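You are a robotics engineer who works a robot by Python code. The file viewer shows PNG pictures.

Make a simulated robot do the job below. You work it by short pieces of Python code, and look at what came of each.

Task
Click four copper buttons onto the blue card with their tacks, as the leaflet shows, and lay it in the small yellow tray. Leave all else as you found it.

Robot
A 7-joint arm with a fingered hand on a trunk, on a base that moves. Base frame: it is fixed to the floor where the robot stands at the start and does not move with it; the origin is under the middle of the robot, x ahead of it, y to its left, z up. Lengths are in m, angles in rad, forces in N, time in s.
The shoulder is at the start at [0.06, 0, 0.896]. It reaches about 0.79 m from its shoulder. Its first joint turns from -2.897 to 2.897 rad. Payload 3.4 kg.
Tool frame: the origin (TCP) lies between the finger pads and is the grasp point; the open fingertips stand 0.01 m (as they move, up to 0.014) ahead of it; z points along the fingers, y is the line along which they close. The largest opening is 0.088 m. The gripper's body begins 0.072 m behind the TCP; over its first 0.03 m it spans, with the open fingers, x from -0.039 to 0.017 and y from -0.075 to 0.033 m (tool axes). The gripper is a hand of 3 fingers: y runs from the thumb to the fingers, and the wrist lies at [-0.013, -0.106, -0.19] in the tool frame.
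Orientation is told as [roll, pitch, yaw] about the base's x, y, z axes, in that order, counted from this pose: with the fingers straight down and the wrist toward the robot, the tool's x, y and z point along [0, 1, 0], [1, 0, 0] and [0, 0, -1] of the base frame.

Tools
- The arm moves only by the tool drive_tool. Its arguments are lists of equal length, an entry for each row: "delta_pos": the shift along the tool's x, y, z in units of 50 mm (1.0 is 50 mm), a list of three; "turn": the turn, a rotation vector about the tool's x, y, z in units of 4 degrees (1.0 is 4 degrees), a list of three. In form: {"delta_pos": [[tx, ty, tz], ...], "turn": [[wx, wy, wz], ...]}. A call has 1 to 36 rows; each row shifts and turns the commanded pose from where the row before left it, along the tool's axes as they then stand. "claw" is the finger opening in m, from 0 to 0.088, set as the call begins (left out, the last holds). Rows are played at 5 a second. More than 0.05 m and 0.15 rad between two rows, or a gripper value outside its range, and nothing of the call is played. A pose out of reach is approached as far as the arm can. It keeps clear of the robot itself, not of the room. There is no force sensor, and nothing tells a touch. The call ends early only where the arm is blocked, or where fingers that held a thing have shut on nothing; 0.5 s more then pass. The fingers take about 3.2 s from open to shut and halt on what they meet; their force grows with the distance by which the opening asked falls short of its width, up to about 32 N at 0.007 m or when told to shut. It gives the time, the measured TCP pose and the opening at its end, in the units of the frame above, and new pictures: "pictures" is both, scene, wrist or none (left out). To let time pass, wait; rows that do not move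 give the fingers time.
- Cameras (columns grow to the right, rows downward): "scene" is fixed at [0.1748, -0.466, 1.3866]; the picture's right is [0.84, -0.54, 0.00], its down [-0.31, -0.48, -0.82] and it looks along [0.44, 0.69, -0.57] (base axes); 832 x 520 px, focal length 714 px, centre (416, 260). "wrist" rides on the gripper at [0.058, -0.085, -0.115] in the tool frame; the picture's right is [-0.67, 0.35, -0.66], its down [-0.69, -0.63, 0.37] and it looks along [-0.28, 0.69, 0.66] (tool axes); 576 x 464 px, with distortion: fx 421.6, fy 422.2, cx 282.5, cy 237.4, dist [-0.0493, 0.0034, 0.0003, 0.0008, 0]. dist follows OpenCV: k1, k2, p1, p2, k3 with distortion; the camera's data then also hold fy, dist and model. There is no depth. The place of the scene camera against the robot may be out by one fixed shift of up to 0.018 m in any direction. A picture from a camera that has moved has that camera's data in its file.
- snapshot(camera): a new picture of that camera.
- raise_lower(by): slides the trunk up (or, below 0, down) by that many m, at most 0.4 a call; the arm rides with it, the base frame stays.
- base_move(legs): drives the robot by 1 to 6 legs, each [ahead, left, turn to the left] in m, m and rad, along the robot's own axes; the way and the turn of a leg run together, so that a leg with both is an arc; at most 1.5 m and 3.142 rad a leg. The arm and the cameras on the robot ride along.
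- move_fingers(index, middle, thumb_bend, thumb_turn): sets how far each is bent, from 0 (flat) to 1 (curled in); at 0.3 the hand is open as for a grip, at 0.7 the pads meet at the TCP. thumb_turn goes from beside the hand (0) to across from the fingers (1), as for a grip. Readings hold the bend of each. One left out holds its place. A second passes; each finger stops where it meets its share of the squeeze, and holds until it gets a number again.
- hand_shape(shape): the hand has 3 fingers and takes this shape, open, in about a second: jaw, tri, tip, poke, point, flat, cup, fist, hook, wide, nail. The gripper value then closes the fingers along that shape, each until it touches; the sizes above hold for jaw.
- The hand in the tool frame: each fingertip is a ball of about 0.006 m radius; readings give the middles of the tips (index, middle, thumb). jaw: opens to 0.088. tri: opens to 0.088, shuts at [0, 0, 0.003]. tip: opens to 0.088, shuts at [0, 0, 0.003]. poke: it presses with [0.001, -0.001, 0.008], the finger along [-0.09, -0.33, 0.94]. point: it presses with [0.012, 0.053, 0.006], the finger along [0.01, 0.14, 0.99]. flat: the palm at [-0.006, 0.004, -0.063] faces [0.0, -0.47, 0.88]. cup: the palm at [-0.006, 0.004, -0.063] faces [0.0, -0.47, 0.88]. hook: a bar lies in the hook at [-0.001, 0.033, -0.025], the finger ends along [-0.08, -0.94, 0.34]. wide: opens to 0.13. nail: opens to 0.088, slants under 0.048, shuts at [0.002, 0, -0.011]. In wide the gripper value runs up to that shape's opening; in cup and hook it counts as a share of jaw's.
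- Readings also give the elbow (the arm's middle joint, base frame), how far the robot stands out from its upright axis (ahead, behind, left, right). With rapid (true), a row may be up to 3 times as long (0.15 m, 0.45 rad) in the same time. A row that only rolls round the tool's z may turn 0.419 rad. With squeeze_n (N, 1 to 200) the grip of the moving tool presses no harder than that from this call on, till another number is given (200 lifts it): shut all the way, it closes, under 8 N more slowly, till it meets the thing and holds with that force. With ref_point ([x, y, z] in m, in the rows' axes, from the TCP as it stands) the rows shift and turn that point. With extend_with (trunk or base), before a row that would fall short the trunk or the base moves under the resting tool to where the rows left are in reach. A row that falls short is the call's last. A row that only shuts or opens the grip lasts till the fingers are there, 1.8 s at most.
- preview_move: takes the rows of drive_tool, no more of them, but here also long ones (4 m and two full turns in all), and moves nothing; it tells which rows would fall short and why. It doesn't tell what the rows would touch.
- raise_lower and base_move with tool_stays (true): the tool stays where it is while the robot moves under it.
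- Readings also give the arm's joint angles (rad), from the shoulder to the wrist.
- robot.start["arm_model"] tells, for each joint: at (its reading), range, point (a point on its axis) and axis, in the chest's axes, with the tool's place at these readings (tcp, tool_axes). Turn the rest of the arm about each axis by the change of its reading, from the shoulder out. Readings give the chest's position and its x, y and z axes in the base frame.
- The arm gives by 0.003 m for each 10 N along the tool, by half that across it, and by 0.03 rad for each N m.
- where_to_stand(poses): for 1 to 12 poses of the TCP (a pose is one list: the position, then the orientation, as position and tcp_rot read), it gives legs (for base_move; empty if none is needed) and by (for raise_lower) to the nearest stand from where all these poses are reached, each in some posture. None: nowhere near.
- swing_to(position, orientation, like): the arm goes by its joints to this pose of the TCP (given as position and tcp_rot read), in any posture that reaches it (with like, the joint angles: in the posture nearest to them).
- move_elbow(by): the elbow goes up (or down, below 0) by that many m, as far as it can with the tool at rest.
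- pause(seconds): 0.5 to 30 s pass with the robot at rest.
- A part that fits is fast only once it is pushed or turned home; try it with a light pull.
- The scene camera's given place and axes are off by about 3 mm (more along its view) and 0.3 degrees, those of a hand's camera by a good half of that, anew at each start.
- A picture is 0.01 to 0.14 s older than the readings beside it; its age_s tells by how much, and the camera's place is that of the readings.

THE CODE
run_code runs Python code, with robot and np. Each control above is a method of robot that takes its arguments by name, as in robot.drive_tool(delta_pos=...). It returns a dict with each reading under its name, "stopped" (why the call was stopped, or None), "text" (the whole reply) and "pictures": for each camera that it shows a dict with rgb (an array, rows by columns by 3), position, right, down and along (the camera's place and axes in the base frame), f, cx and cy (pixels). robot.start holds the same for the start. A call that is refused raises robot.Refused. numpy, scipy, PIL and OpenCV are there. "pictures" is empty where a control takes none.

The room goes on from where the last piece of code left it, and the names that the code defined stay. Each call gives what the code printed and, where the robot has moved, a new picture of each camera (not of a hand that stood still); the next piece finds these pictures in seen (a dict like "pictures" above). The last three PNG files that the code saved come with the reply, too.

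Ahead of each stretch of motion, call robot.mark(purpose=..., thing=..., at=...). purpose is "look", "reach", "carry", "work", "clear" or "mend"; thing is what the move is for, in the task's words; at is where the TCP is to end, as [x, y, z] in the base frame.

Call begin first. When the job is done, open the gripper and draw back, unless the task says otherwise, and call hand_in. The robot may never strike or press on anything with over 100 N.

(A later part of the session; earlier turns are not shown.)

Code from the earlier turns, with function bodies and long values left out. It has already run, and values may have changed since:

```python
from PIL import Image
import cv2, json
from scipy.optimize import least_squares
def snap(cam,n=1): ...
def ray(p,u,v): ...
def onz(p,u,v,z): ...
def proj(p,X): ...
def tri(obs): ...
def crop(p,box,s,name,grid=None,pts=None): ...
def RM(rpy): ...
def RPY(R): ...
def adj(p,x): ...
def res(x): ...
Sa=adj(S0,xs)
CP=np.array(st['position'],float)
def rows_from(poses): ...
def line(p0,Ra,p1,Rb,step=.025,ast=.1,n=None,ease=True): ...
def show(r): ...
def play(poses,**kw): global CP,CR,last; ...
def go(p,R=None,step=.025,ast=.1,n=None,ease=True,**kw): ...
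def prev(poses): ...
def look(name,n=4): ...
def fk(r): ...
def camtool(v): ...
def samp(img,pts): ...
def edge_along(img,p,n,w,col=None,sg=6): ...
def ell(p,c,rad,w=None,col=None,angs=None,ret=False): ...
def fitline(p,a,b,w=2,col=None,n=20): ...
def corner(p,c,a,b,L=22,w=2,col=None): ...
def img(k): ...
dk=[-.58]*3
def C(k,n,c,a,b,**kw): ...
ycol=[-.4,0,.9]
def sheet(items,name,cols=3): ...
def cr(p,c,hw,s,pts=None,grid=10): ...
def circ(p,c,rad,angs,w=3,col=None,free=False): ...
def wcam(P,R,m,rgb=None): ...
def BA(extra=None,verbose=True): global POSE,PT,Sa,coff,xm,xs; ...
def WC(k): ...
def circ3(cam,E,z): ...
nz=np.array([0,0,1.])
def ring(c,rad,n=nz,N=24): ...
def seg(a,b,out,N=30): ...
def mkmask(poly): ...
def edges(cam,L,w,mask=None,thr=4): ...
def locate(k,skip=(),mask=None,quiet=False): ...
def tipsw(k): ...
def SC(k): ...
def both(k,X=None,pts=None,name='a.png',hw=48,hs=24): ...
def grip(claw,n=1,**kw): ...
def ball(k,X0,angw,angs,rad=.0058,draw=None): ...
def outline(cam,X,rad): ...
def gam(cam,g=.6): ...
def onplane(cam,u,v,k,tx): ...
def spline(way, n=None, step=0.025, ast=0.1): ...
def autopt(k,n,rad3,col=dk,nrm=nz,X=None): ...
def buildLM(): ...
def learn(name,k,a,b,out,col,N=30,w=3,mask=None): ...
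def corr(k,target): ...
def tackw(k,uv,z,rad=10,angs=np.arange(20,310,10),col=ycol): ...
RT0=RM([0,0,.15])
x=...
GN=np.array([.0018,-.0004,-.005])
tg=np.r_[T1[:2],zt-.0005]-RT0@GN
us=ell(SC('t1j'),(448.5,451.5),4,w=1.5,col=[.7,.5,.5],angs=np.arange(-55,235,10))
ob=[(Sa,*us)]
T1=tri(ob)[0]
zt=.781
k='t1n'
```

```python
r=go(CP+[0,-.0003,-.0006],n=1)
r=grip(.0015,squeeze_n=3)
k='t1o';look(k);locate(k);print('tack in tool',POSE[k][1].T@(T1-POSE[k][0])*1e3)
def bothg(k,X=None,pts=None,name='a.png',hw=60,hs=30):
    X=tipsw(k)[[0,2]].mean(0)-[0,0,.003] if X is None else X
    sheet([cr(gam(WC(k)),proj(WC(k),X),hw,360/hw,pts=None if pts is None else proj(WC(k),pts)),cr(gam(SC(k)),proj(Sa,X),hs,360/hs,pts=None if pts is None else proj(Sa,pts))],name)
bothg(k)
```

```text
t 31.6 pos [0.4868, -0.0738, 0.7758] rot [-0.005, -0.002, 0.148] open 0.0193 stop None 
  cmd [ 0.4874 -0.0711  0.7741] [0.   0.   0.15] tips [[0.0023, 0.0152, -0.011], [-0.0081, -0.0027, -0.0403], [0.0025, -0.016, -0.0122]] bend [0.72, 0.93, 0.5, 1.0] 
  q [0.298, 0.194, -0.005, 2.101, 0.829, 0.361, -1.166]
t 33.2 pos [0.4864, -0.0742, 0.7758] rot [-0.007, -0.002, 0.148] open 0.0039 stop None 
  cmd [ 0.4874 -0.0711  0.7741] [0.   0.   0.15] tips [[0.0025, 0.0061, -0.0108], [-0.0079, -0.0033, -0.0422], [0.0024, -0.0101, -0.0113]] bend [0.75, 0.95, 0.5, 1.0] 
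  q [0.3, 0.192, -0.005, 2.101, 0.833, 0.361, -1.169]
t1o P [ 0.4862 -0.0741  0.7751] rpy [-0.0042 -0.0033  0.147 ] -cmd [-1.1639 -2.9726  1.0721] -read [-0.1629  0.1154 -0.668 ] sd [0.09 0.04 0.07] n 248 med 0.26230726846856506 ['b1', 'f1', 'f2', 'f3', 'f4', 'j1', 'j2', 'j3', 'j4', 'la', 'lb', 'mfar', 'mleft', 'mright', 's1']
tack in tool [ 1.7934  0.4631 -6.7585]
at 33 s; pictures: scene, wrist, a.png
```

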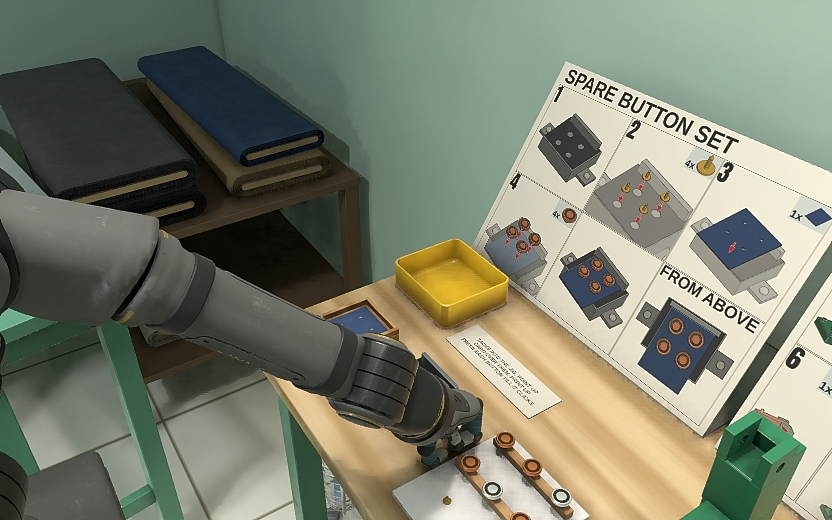

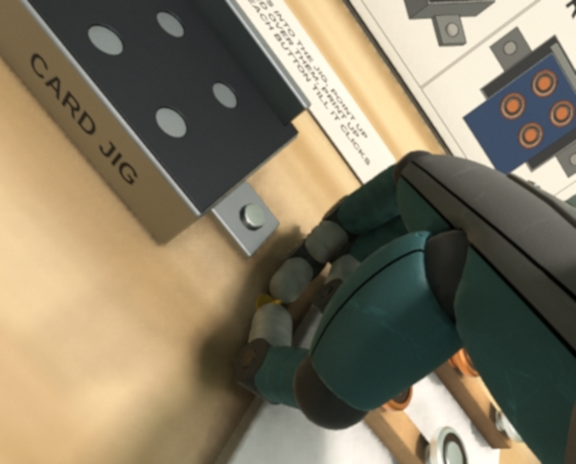

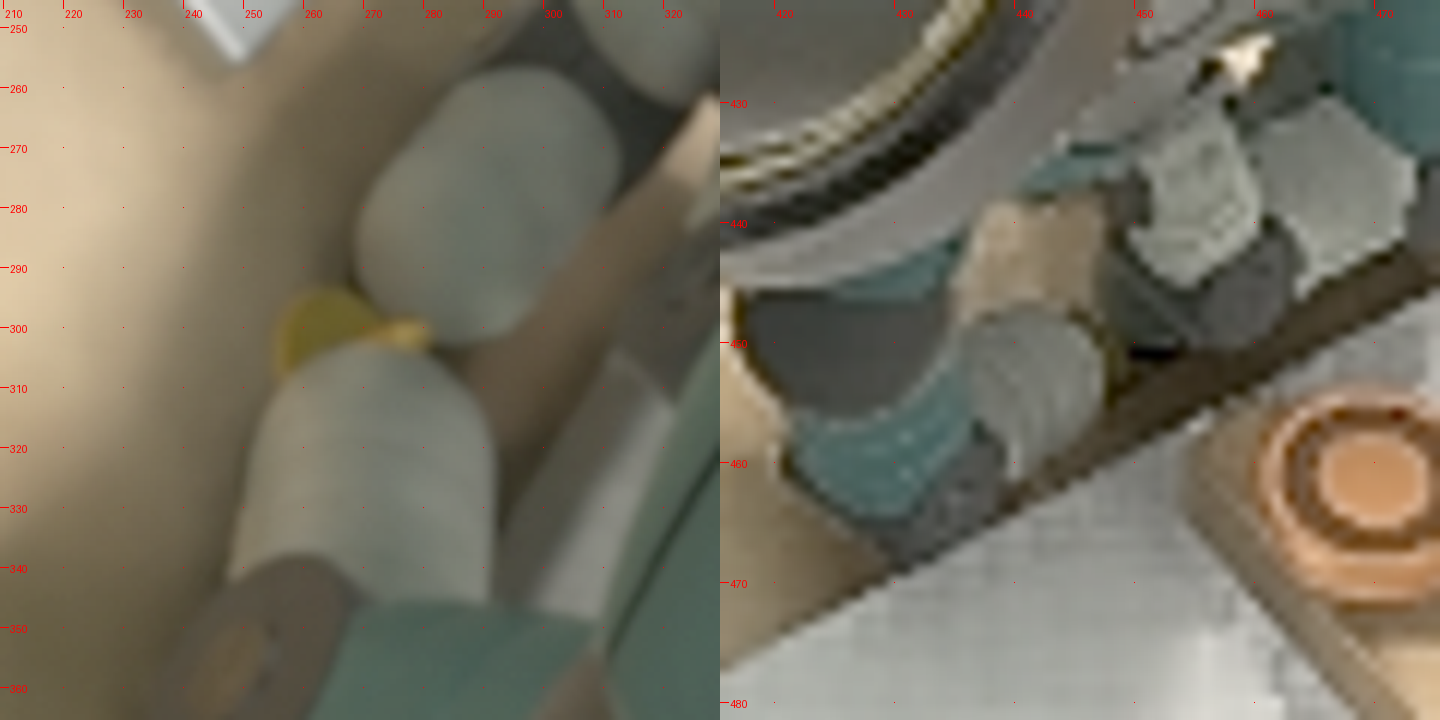

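```python
def held(k,uv,angs,tz=None,z=None,rad=10.5,col=[-.5,-.3,.8],R0_=.0044):
    c=WC(k);P,R=POSE[k]
    if z is None: z=P[2]-tz
    X=onz(c,*uv,z)
    for w in(4,2.5):
        Xr,D,T=ring(X,R0_,nz,90);u=proj(c,Xr)-proj(c,X);a=np.degrees(np.arctan2(u[:,1],u[:,0]))%360;m=(a>angs[0])&(a<angs[1])
        E=edges(c,{'t':(Xr[m],D[m],T[m],col)},w,thr=1);Q=np.array([onz(c,*e[2],z) for e in E])[:,:2]
        s=least_squares(lambda x:(np.linalg.norm(Q-x,axis=1)-R0_)*1e3,X[:2],loss='cauchy',f_scale=.15,x_scale=.001);X=np.r_[s.x,z]
    print('held',X,'tool',R.T@(X-P)*1e3,'px',proj(c,X),'sd',np.std(s.fun),len(E));return X
X=held('t1o',(265,305),(170,290),z=.7819)
print(onplane(WC('t1o'),281.5,301.3,'t1o',.0035))
T=tipsw('t1o');ball('t1o',T[2],(200,350),(-80,40))
print([onplane(WC('t1o'),*circ(WC('t1o'),(284,288),15,np.r_[20:95:5,150:220:5])[:2],'t1o',x) for x in(.001,.002,.003)])
```

```text
held [ 0.4833 -0.0708  0.7819] tool [ 3.6143 -2.4369 -6.7914] px [265.1172 306.0385] sd 0.1144120083599616 33
[  3.5     -3.3797 -15.9   ]
t1o ball [ 0.4762 -0.0738  0.7876  0.0063] tool [  1.6946  -9.8891 -12.5398] med 0.27317700885295054
[array([ 1.    ,  8.2563, -8.9197]), array([  2.    ,   6.5718, -10.824 ]), array([  3.    ,   4.8873, -12.7284])]
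at 33 s; pictures: none, as the robot has not moved
```

```python
robot.mark(purpose='carry',thing='first tack',at=[0.481,0.018,0.798])
r=go(CP+[0,0,.007],n=3)
k='t1p';look(k);locate(k)
bothg(k)
X=held(k,(265,305),(170,290),tz=-.0062)
```

```text
t 34.2 pos [0.4871, -0.0727, 0.7807] rot [-0.007, -0.002, 0.146] open 0.0035 stop None 
  cmd [ 0.4874 -0.0711  0.7811] [0.   0.   0.15] tips [[0.0037, 0.0056, -0.0101], [-0.0077, -0.0028, -0.0437], [0.0024, -0.0101, -0.0113]] bend [0.75, 0.96, 0.5, 1.0] 
  q [0.288, 0.178, -0.016, 2.1, 0.799, 0.372, -1.131]
t1p P [ 0.4858 -0.0732  0.7807] rpy [-0.0054 -0.0015  0.1459] -cmd [-1.6036 -2.0736 -0.4063] -read [-1.3025 -0.4857 -0.0464] sd [0.08 0.04 0.06] n 289 med 0.2690022848010041 ['b3', 'f1', 'f2', 'f3', 'f4', 'j1', 'j2', 'j3', 'j4', 'la', 'lb', 'mfar', 'mleft', 'mright', 's1', 's2']
held [ 0.4831 -0.07    0.7869] tool [ 3.5485 -2.2079 -6.2225] px [264.4721 306.0911] sd 0.09384225180773897 33
at 34 s; pictures: scene, wrist, a.png
```

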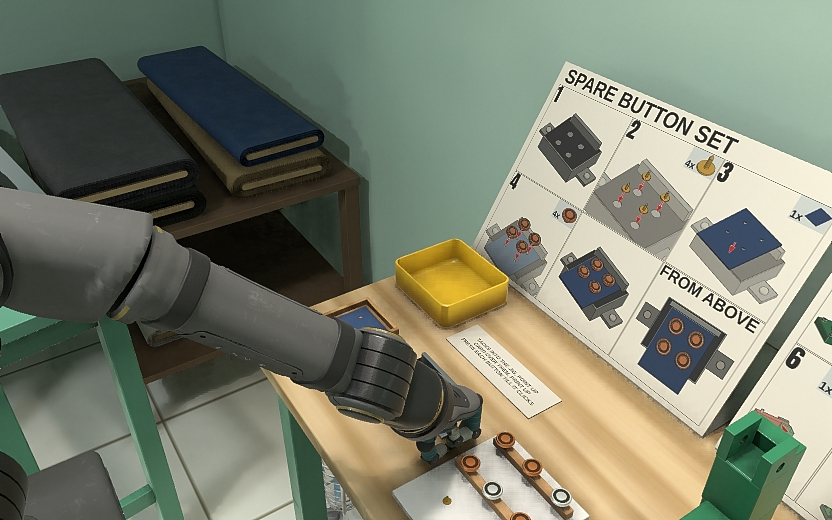

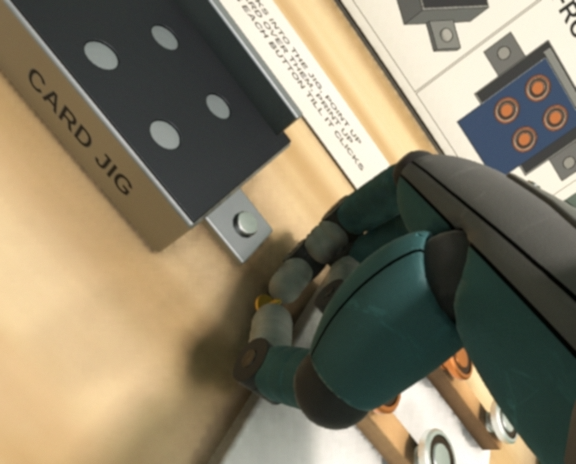

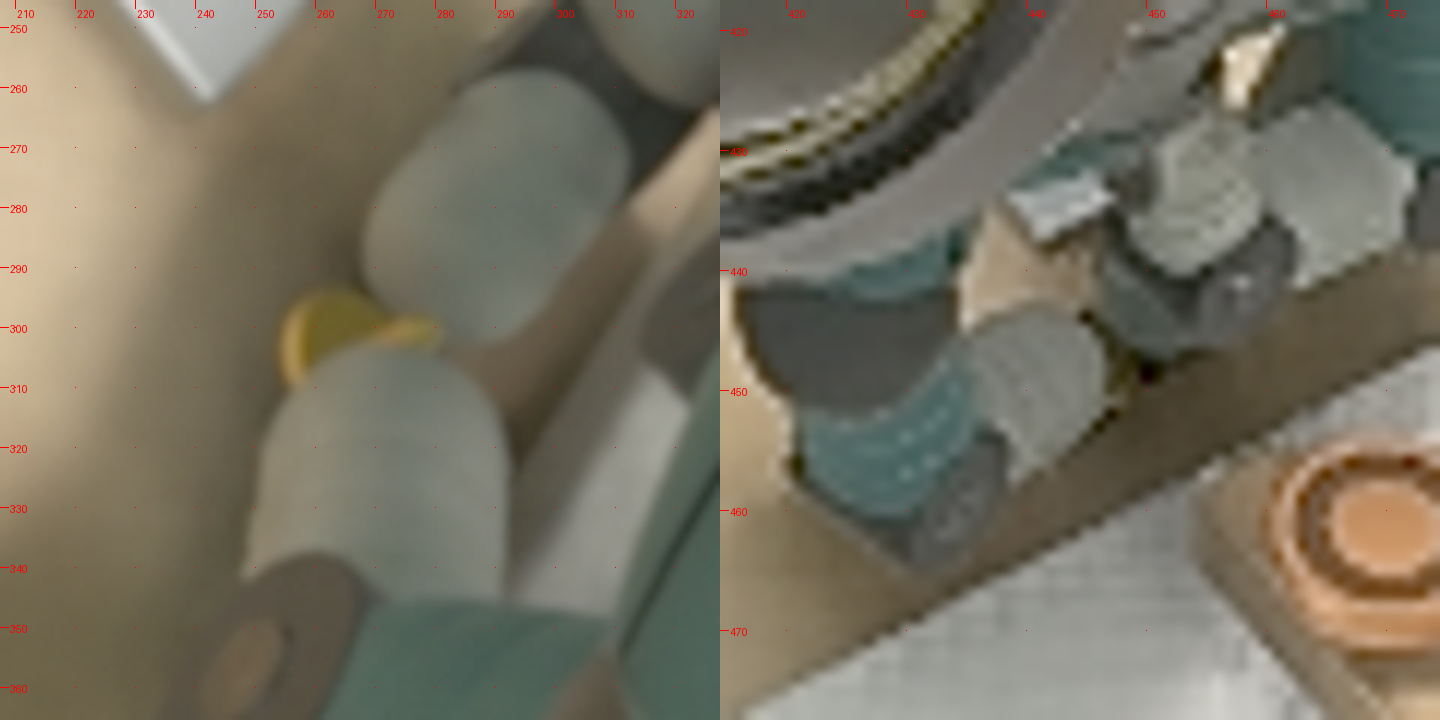

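```python
print('fence',tri([(Sa,454.6,387),(WC('t1a'),211,110)]),tri([(Sa,454.6,395),(WC('t1a'),199,124)]),tri([(Sa,421.3,353.3),(WC('jig0'),185,184)]))
print(onz(WC('t1a'),199,124,.8039),onz(WC('jig0'),174,193,.8039),onz(WC('jig0'),263,279,.8039))
zj=.8038
H=POSE['t1p'][1].T@(X-POSE['t1p'][0])
Rp=RM([0,0,-.5]);OFF=np.array([-.0006,-.0028,.0008])
tg=np.r_[PT['j4'][:2],zj+.0009+.003]-Rp@H
robot.mark(purpose='carry',thing='first tack',at=(tg-[0,0,.003]).tolist())
c=tg-OFF
r=play(spline([(CP+[0,0,.026],RM([0,0,.1]),4),(np.r_[CP[:2]*.6+c[:2]*.4,.818],RM([0,0,-.15]),2),(c+[0,-.002,.009],Rp,3),(c,Rp,2)]))
k='t1q';look(k);locate(k,skip=['j4'])
X=held(k,(265,305),(170,290),tz=H[2]);print('err',(X-PT['j4'])*1e3)
bothg(k)
```

```text
fence (array([ 0.5257, -0.0263,  0.8166]), [0.0003709791134766545, 0.0003709791134766936]) (array([ 0.5258, -0.0269,  0.8052]), [5.2846427147901e-05, 5.284642714800907e-05]) (array([0.5261, 0.0406, 0.8154]), [1.3044537386773565e-05, 1.3044537386736671e-05])
[ 0.5272 -0.0269  0.8039] [0.5266 0.0409 0.8039] [ 0.5267 -0.0269  0.8039]
t 37.5 pos [0.4806, -0.0116, 0.8011] rot [-0.008, -0.002, -0.5] open 0.003 stop None 
  cmd [ 0.4819 -0.0081  0.8007] [ 0.   0.  -0.5] tips [[0.0037, 0.0056, -0.0101], [-0.0077, -0.0028, -0.0437], [0.0024, -0.0101, -0.0113]] bend [0.75, 0.96, 0.5, 1.0] 
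  q [-0.195, 0.087, -0.11, 2.138, -0.782, 0.487, 1.21]
t1q P [ 0.4813 -0.0118  0.801 ] rpy [-0.0064 -0.0027 -0.4987] -cmd [-0.6487 -3.6853  0.2914] -read [ 0.6729 -0.1905 -0.1311] sd [0.07 0.07 0.1 ] n 216 med 0.16391373849423682 ['f3', 'j1', 'j2', 'j3', 'la', 'lb', 'lc', 'ld', 'mleft', 'mright', 's1', 't2']
held [ 0.4816 -0.0073  0.8072] tool [ 4.032  -1.8588 -6.2535] px [263.9601 304.4391] sd 0.07764742212402563 33
err [ 0.4876 -0.5847  3.2643]
at 38 s; pictures: scene, wrist, a.png
```

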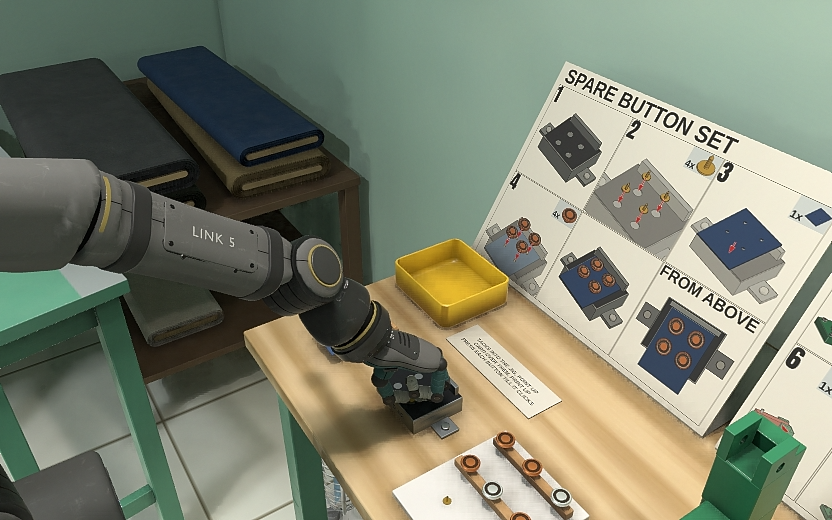

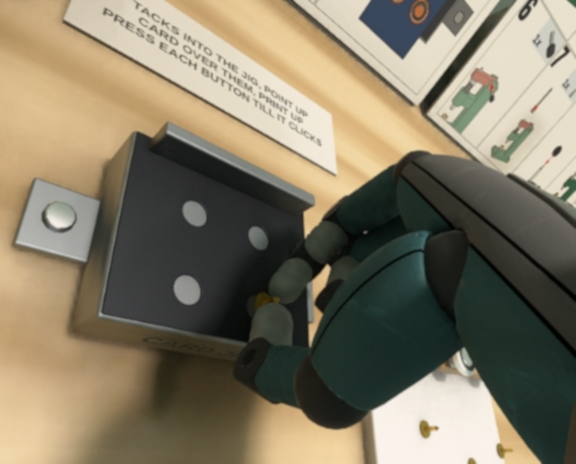

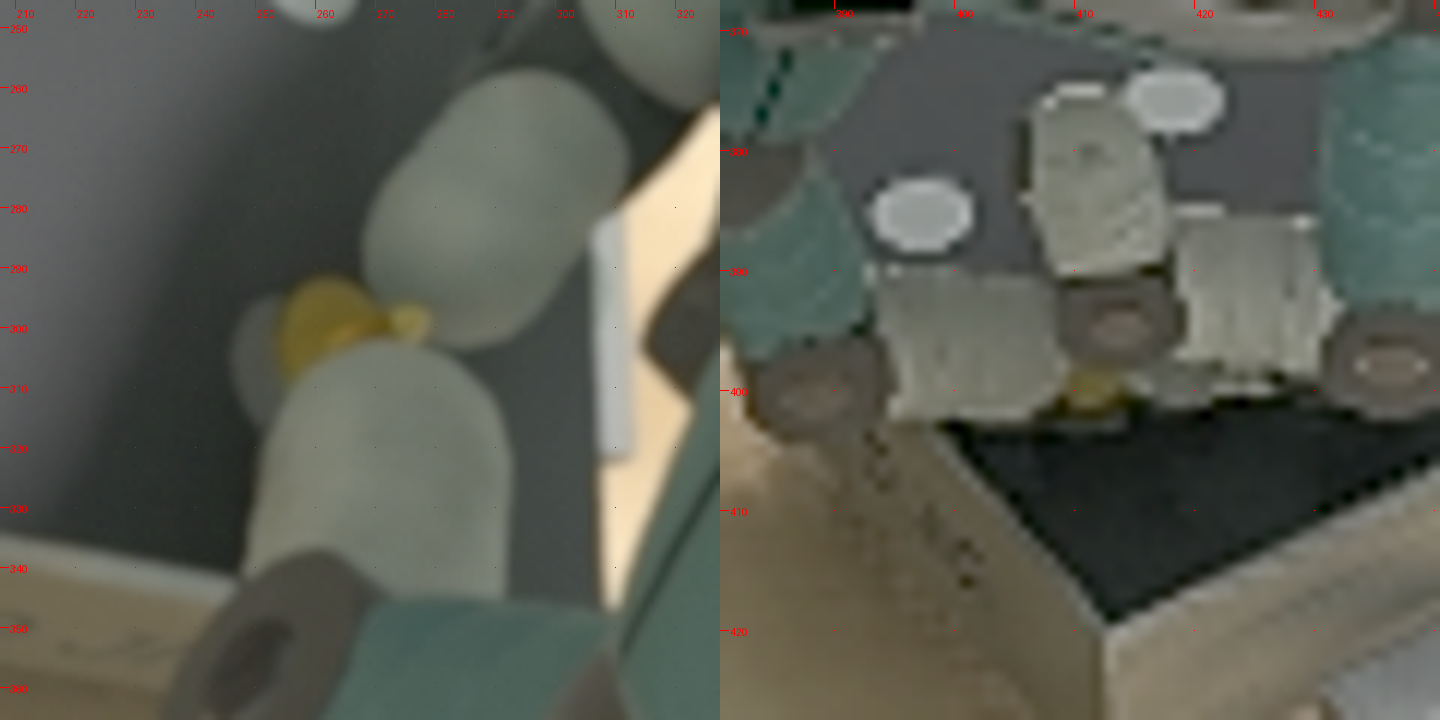

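```python
r=go(CP+[-.0005,.0006,-.003],n=2)
k='t1r';look(k);locate(k,skip=['j4'])
X=held(k,(265,305),(170,290),z=zj+.001);print('err',(X-PT['j4'])*1e3)
bothg(k)
c=WC('t1q');print(onz(c,425,429,.79),onz(c,502,451,.79),onz(c,472,464,.79))
crop(c,(400,400,540,464),8,'b.png',grid=10)
```

```text
t 38.2 pos [0.4809, -0.01, 0.7983] rot [-0.006, -0.002, -0.501] open 0.0037 stop None 
  cmd [ 0.4814 -0.0075  0.7977] [ 0.   0.  -0.5] tips [[0.003, 0.0053, -0.0107], [-0.0077, -0.0028, -0.0437], [0.0024, -0.0101, -0.0113]] bend [0.75, 0.96, 0.5, 1.0] 
  q [-0.199, 0.087, -0.11, 2.147, -0.796, 0.482, 1.229]
t1r P [ 0.4801 -0.0107  0.7987] rpy [-0.0047 -0.0031 -0.4993] -cmd [-1.2819 -3.2185  1.0408] -read [-0.7603 -0.7238  0.4183] sd [0.08 0.08 0.11] n 197 med 0.1726599300496758 ['f3', 'j1', 'j2', 'j3', 'la', 'lb', 'lc', 'ld', 'mleft', 'mright', 't2']
held [ 0.4805 -0.0064  0.8048] tool [ 3.9072 -1.7595 -6.1056] px [264.0479 304.5676] sd 0.12263201724758399 33
err [-0.6219  0.3157  0.873 ]
[ 0.4459 -0.1267  0.79  ] [ 0.4349 -0.2117  0.79  ] [ 0.4288 -0.1696  0.79  ]
at 38 s; pictures: scene, wrist, a.png, b.png
```

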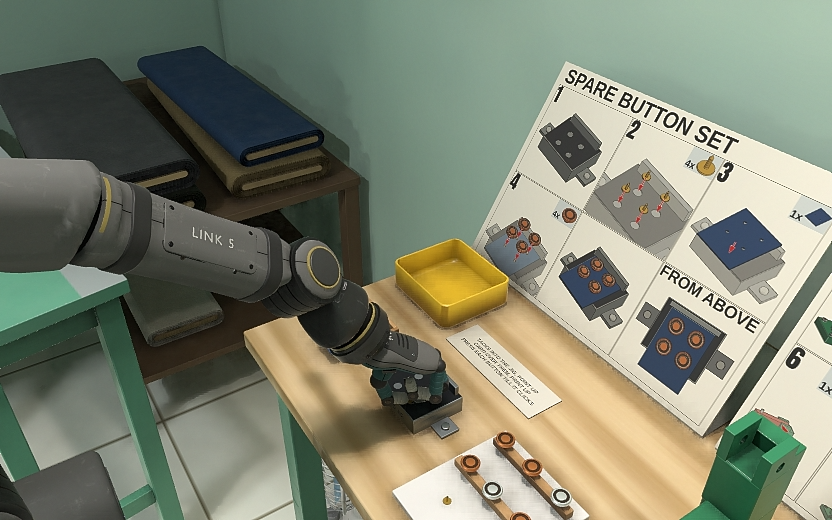

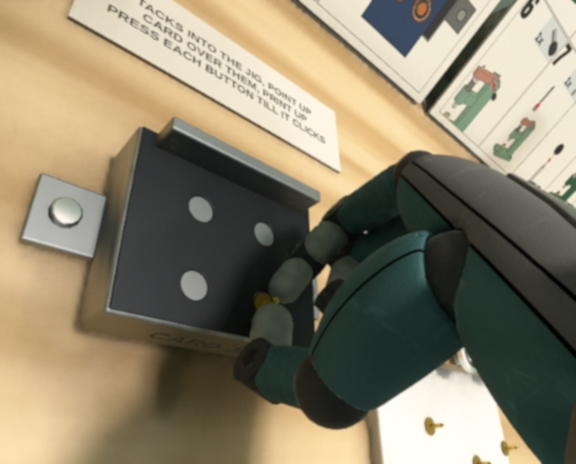

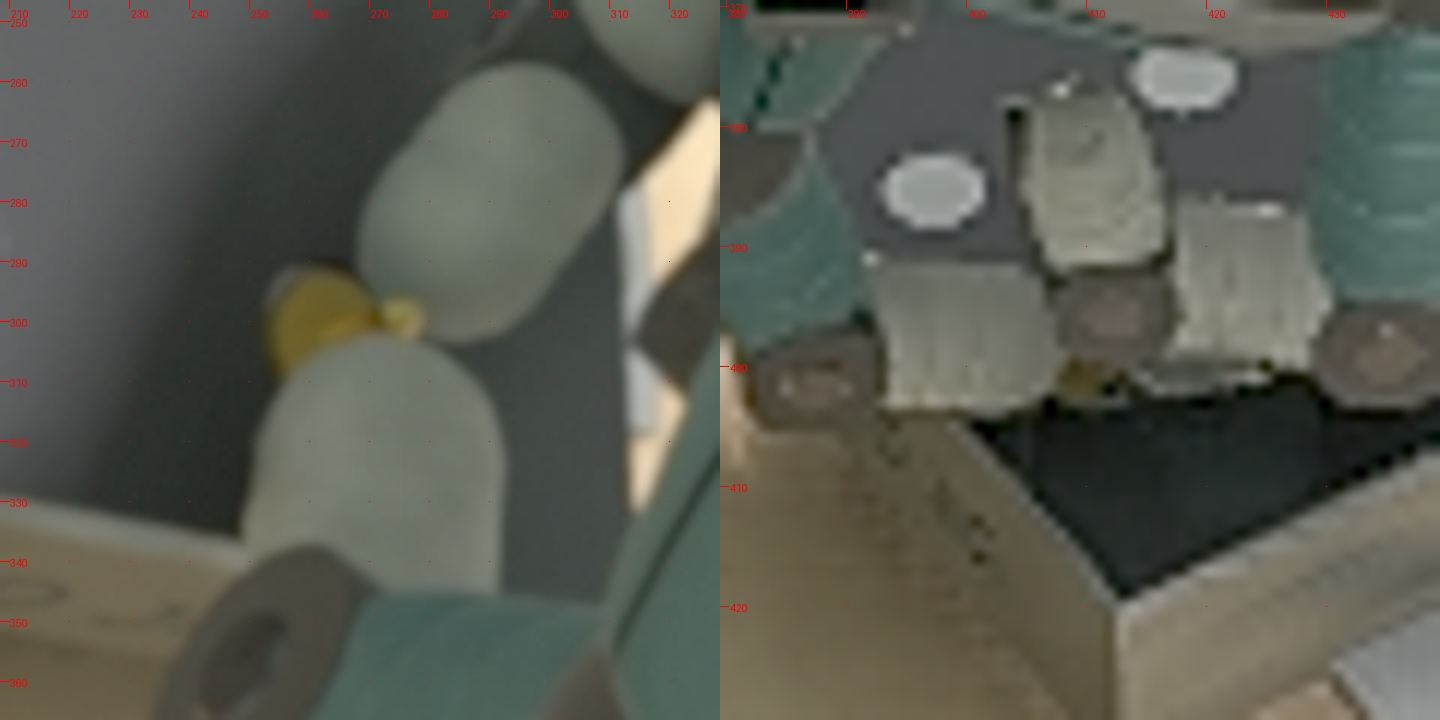

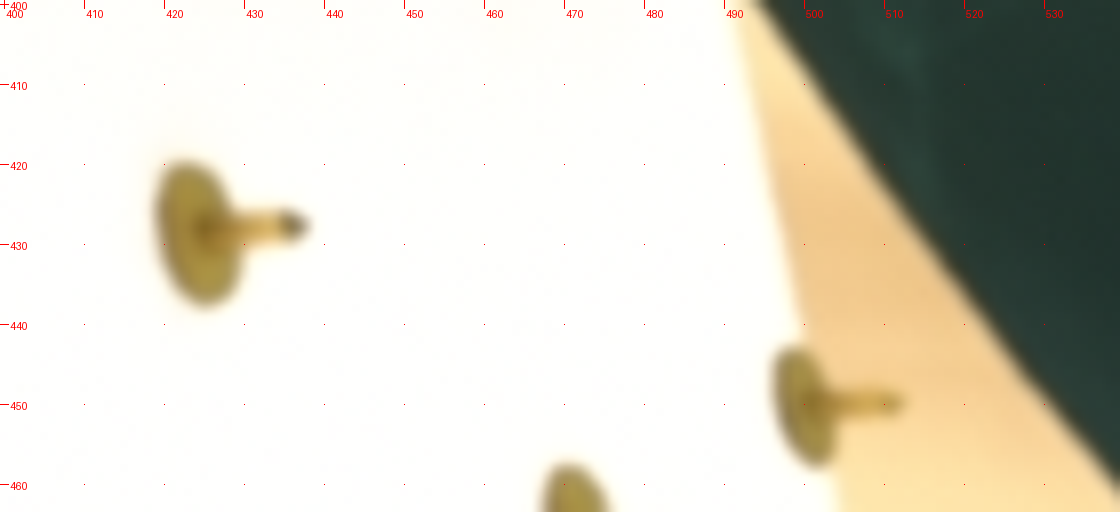

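```python
r=go(CP+[.0005,-.00025,0],n=1)
k='t1s';look(k);locate(k,skip=['j4'])
X=held(k,(265,305),(170,290),z=zj+.001);e=(X-PT['j4'])*1e3;print('err',e)
if np.hypot(*e[:2])<.6:
    robot.mark(purpose='clear',thing='first tack',at=(POSE[k][0]+[0,0,.02]).tolist())
    r=grip(.016)
    k='t1t';look(k);locate(k,skip=['j4'])
    X=held(k,(265,305),(170,320),z=zj+.001);e=(X-PT['j4'])*1e3;print('err',e)
bothg(k)
```

```text
t 38.5 pos [0.4807, -0.0099, 0.7982] rot [-0.006, -0.002, -0.499] open 0.0034 stop None 
  cmd [ 0.4819 -0.0078  0.7977] [ 0.   0.  -0.5] tips [[0.003, 0.0053, -0.0107], [-0.0077, -0.0028, -0.0437], [0.0024, -0.0101, -0.0113]] bend [0.75, 0.96, 0.5, 1.0] 
  q [-0.199, 0.087, -0.11, 2.147, -0.796, 0.482, 1.229]
t1s P [ 0.4799 -0.0106  0.7985] rpy [-0.0048 -0.0034 -0.499 ] -cmd [-2.0004 -2.8662  0.7729] -read [-0.7788 -0.7215  0.2504] sd [0.08 0.08 0.11] n 197 med 0.16946108234141452 ['f3', 'j1', 'j2', 'j3', 'la', 'lb', 'lc', 'ld', 'mleft', 'mright', 't2']
held [ 0.4802 -0.0059  0.8048] tool [ 4.2711 -2.0366 -6.3774] px [263.5187 304.2843] sd 0.11066653808343005 33
err [-0.9128  0.8736  0.873 ]
at 39 s; pictures: scene, wrist, a.png
```

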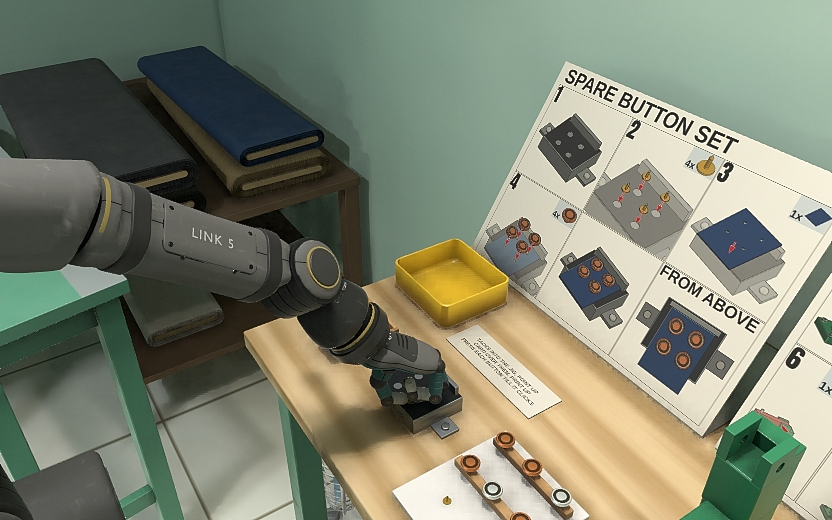

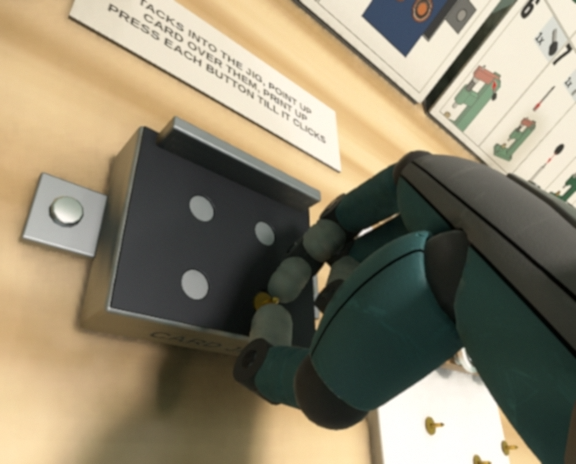

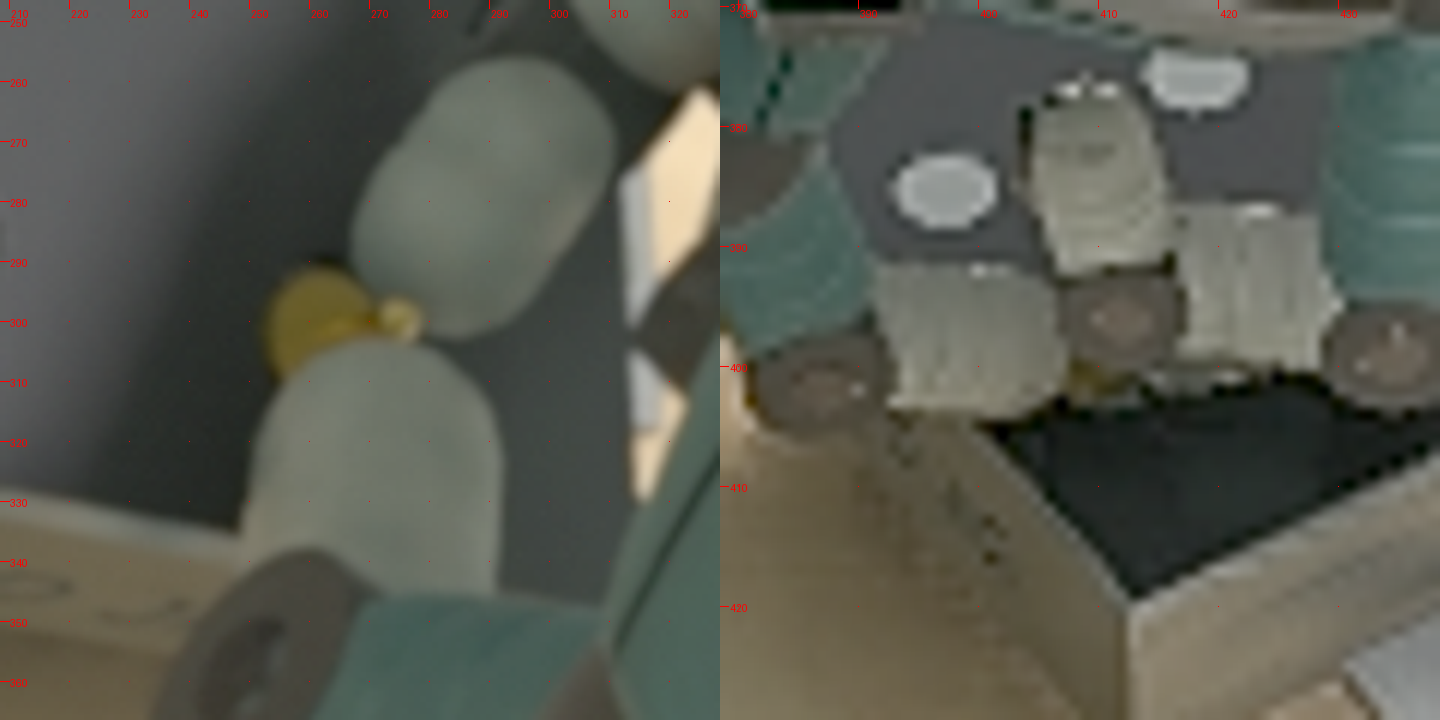

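```python
import time
time.sleep(.6)
k='t1s';look(k);locate(k,skip=['j4'])
X=held(k,(265,305),(170,290),z=zj+.001);e=(X-PT['j4'])*1e3;print('err',e)
bothg(k,pts=ring(PT['j4'],.0047)[0])
```

```text
t1s P [ 0.4799 -0.0106  0.7985] rpy [-0.0048 -0.0033 -0.499 ] -cmd [-2.0079 -2.8572  0.7867] -read [-0.7863 -0.7124  0.2643] sd [0.08 0.08 0.11] n 197 med 0.18250744644355946 ['f3', 'j1', 'j2', 'j3', 'la', 'lb', 'lc', 'ld', 'mleft', 'mright', 't2']
held [ 0.4801 -0.0058  0.8048] tool [ 4.2668 -2.0664 -6.3632] px [263.4692 304.366 ] sd 0.11408341056869145 33
err [-0.948   0.8925  0.873 ]
at 39 s; pictures: a.png
```

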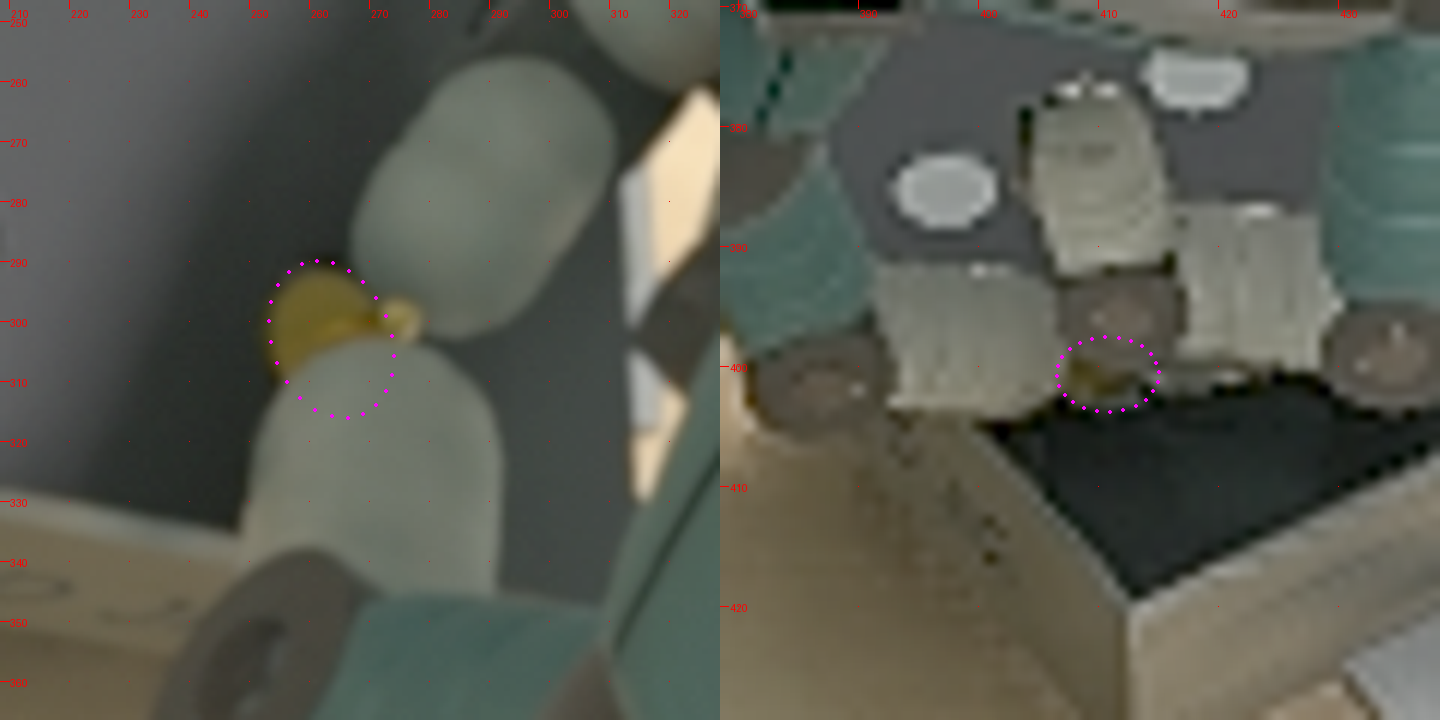

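```python
def silh(cam,xy,R_,z0,z1,N=72):
    Xr,D,T=ring(np.r_[xy,z0],R_,nz,N);far=D@(cam['position']-np.r_[xy,z0])<0;Xr[far,2]=z1
    u=proj(cam,Xr)-proj(cam,np.r_[xy,(z0+z1)/2]);return Xr,D,T,np.degrees(np.arctan2(u[:,1],u[:,0]))%360,far
def inang(a,angs):
    m=np.zeros(len(a),bool)
    for lo,hi in np.atleast_2d(angs): m|=((a-lo)%360)<=(hi-lo)
    return m
def fitcyl(obs,x0,free=(0,1),col=[-.5,-.3,.8],ws=(4,2.5,1.5),quiet=False):
    x=np.array(x0,float);free=list(free)
    for w in ws:
        EE=[]
        for cam,angs in obs:
            Xr,D,T,a,far=silh(cam,x[:2],x[2],x[3],x[3]+x[4])
            for i in np.where(inang(a,angs))[0]:
                E=edges(cam,{'t':(Xr[[i,i]],D[[i,i]],T[[i,i]],col)},w if 'dist' in cam else max(w/2.2,1),thr=1)
                if E: EE.append((cam,D[i],far[i],E[0][2],E[0][3]))
        def f(y):
            z=x.copy();z[free]=y
            return np.array([(proj(c,np.r_[z[:2],z[3]+z[4]*fa]+z[2]*d)-u)@n for c,d,fa,u,n in EE])
        s=least_squares(f,x[free],loss='cauchy',f_scale=.4,x_scale=.001);x[free]=s.x
    if not quiet: print('cyl',(x*1e3).round(2),'med',np.median(np.abs(s.fun)).round(2),len(EE))
    return x
fitcyl([(WC('t1a'),(25,320)),(WC('t1q'),(40,320)),(WC('t1e'),(120,310)),(WC('t1f'),(20,300)),(WC('t1d'),(25,320))],[.4459,-.126,.0043,.7893,.001],free=range(5),col=ycol)
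k='t1s';x=fitcyl([(WC(k),(170,290))],[*PT['j4'][:2],.0043,zj,.001]);print((x[:2]-PT['j4'][:2])*1e3)
robot.mark(purpose='clear',thing='first tack',at=(POSE[k][0]+[0,0,.02]).tolist())
r=grip(.016)
k='t1t';look(k);locate(k,skip=['j4'])
x=fitcyl([(WC(k),(170,310))],[*PT['j4'][:2],.0043,zj,.001]);print((x[:2]-PT['j4'][:2])*1e3)
bothg(k,pts=[PT['j4'],PT['j4']+[0,0,.009]])
```

```text
Traceback (most recent call last):
  File "code37", line 24, in <module>
    fitcyl([(WC('t1a'),(25,320)),(WC('t1q'),(40,320)),(WC('t1e'),(120,310)),(WC('t1f'),(20,300)),(WC('t1d'),(25,320))],[.4459,-.126,.0043,.7893,.001],free=range(5),col=ycol)
                                                                                                  ~~^^^^^^^
  File "code11", line 4, in WC
    def WC(k): return wcam(*POSE[k],xm,V[k]['w']['rgb'])
                            ~~~~^^^
KeyError: 't1d'
at 39 s; pictures: none, as the robot has not moved
```

```python
locate('t1d',quiet=True)
fitcyl([(WC('t1a'),(25,320)),(WC('t1q'),(40,320)),(WC('t1e'),(120,310)),(WC('t1f'),(20,300)),(WC('t1d'),(25,320))],[.4459,-.126,.0043,.7893,.001],free=range(5),col=ycol)
k='t1s';x=fitcyl([(WC(k),(170,290))],[*PT['j4'][:2],.0043,zj,.001]);print((x[:2]-PT['j4'][:2])*1e3)
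robot.mark(purpose='clear',thing='first tack',at=(POSE[k][0]+[0,0,.02]).tolist())
r=grip(.016)
k='t1t';look(k);locate(k,skip=['j4'])
x=fitcyl([(WC(k),(170,310))],[*PT['j4'][:2],.0043,zj,.001]);print((x[:2]-PT['j4'][:2])*1e3)
bothg(k,pts=[PT['j4'],PT['j4']+[0,0,.009]])
```

```text
cyl [ 445.91 -125.88    4.2   789.83    0.68] med 0.16 281
cyl [480.43  -6.42   4.3  803.8    1.  ] med 0.05 25
[-0.6582  0.3107]
t 40.2 pos [0.4812, -0.0099, 0.798] rot [-0.006, -0.002, -0.499] open 0.0182 stop None 
  cmd [ 0.4819 -0.0078  0.7977] [ 0.   0.  -0.5] tips [[0.0013, 0.0132, -0.0101], [-0.0077, -0.0033, -0.0431], [0.0019, -0.0159, -0.0123]] bend [0.72, 0.95, 0.5, 1.0] 
  q [-0.199, 0.089, -0.11, 2.145, -0.796, 0.482, 1.227]
t1t P [ 0.4804 -0.0107  0.7983] rpy [-0.0054 -0.0031 -0.4988] -cmd [-1.5185 -2.9025  0.6206] -read [-0.7969 -0.7578  0.2981] sd [0.08 0.08 0.11] n 196 med 0.17643683176758132 ['f3', 'j1', 'j2', 'j3', 'la', 'lb', 'lc', 'ld', 'mleft', 'mright', 't2']
cyl [480.09  -6.42   4.3  803.8    1.  ] med 0.47 29
[-0.9996  0.3103]
at 40 s; pictures: scene, wrist, a.png
```

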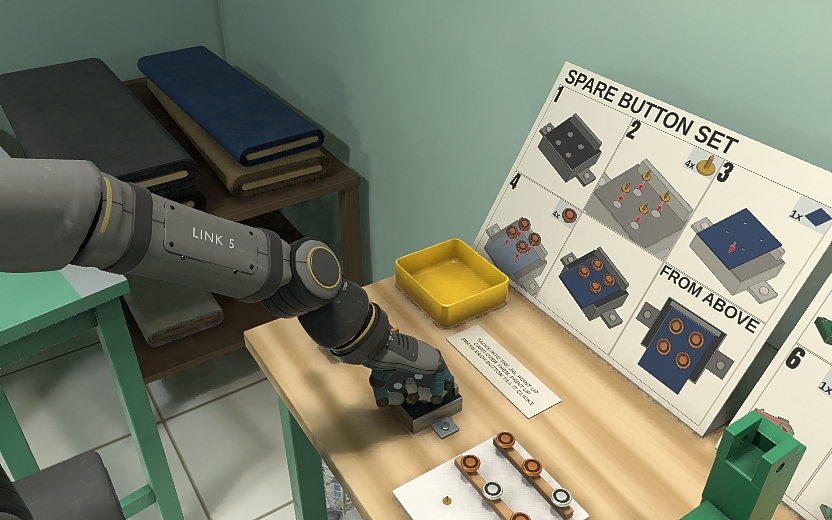

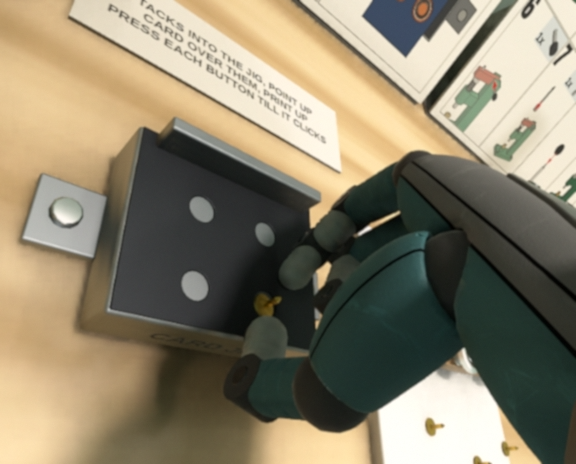

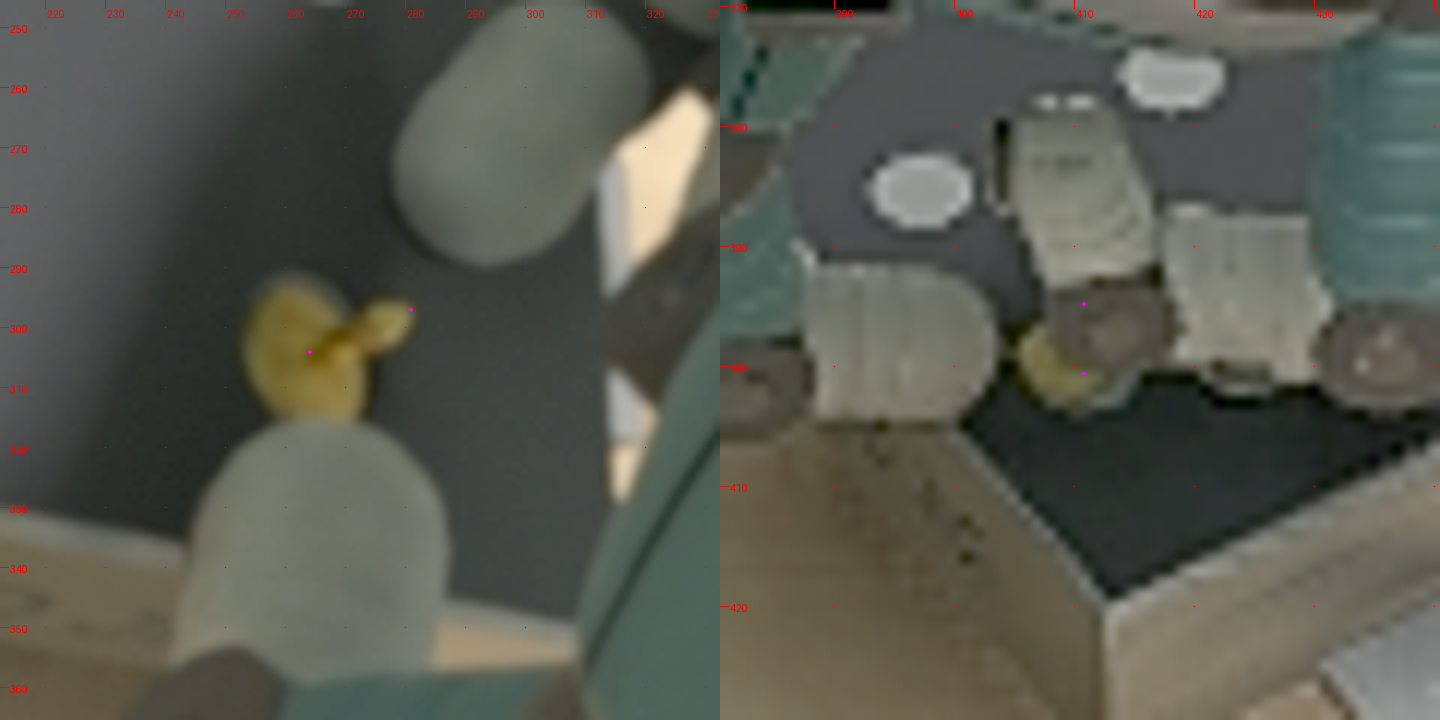

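```python
k='t1t';look(k,12);locate(k,skip=['j4'])
yc=[-.5,-.2,.7]
x=fitcyl([(WC(k),[(130,305),(0,45)])],[*PT['j4'][:2],.0042,zj,.001],col=yc);print((x[:2]-PT['j4'][:2])*1e3)
x=fitcyl([(WC(k),[(130,305),(0,45)]),(SC(k),(90,230))],[*PT['j4'][:2],.0042,zj,.001],free=(0,1,2,3),col=yc);print((x[:2]-PT['j4'][:2])*1e3)
print('tip',(onz(WC(k),280.3,297.7,zj+.009)-PT['j4'])*1e3)
bothg(k,X=PT['j4'],pts=silh(WC(k),x[:2],x[2],x[3],x[3]+x[4],24)[0],hw=26,hs=11)
```

```text
t1t P [ 0.4804 -0.0107  0.7983] rpy [-0.0053 -0.003  -0.4988] -cmd [-1.5285 -2.8972  0.6315] -read [-0.8069 -0.7525  0.309 ] sd [0.08 0.08 0.11] n 196 med 0.18325665809165306 ['f3', 'j1', 'j2', 'j3', 'la', 'lb', 'lc', 'ld', 'mleft', 'mright', 't2']
cyl [480.44  -6.4    4.2  803.8    1.  ] med 0.35 45
[-0.6485  0.3359]
cyl [479.88  -5.22   3.92 805.05   1.  ] med 0.21 74
[-1.2088  1.5138]
tip [-0.1757  0.1705  8.873 ]
at 40 s; pictures: a.png
```

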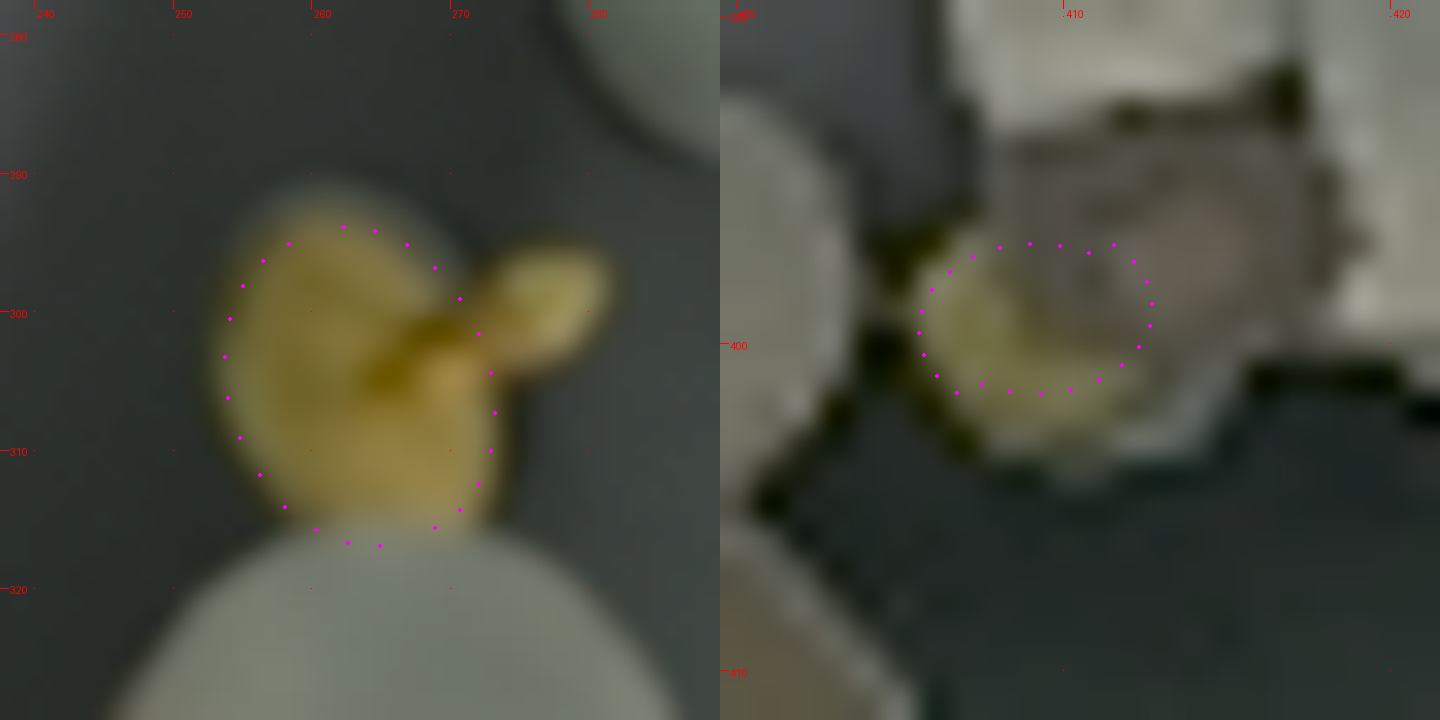

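```python
def rect(cam,x0,x1,y0,y1,z,res=.0001):
    xs_=np.arange(x1,x0,-res);ys_=np.arange(y1,y0,-res);G=np.stack(np.meshgrid(xs_,ys_,indexing='ij'),-1).reshape(-1,2)
    u=proj(cam,np.c_[G,np.full(len(G),z)]).reshape(len(xs_),len(ys_),2).astype(np.float32)
    return Image.fromarray(cv2.remap(cam['rgb'],u[...,0],u[...,1],cv2.INTER_CUBIC))
its=[]
for k in['jig0','t1a','t1m','t1t','t1j']:
    its.append(rect(gam(WC(k),.5),.499,.519,-.0167,.0033,.8039,.00005))
its.append(rect(gam(Sa,.5),.499,.519,-.0167,.0033,.8039,.00005))
sheet(its,'a.png')
its=[rect(gam(c,.6),.46,.54,-.04,.055,.8039,.0002) for c in[WC('jig0'),WC('t1a'),WC('t1k'),WC('t1t'),WC('t1j'),Sa]]
sheet(its,'b.png')
for k in['jig0','t1a','t1m','t1t','t1j']:
    c=WC(k);E=np.array([e[2] for e in edges(c,{'a':(*ring(PT['j3'],.0047,nz,48),dk)},2.5)]);X=np.array([onz(c,*e,.8039) for e in E])[:,:2]*1e3
    print(k,cv2.fitEllipse(X.astype(np.float32)),(c['position']-PT['j3']))
```

```text
jig0 ((509.13446044921875, -6.713401794433594), (9.524099349975586, 9.683637619018555), 155.5535888671875) [-0.1287  0.0561  0.1728]
t1a ((509.1618347167969, -6.759151458740234), (9.27372932434082, 9.607500076293945), 10.880410194396973) [-0.1402 -0.0273  0.1379]
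t1m ((509.02691650390625, -6.692690372467041), (8.934809684753418, 9.628766059875488), 10.313884735107422) [-0.1171 -0.0228  0.0893]
t1t ((509.0761413574219, -6.7343292236328125), (9.212760925292969, 9.659198760986328), 131.8949432373047) [-0.0773  0.0886  0.1101]
t1j ((509.1109313964844, -6.6972270011901855), (9.441092491149902, 9.603447914123535), 171.80325317382812) [-0.0894  0.0155  0.1419]
at 40 s; pictures: a.png, b.png
```

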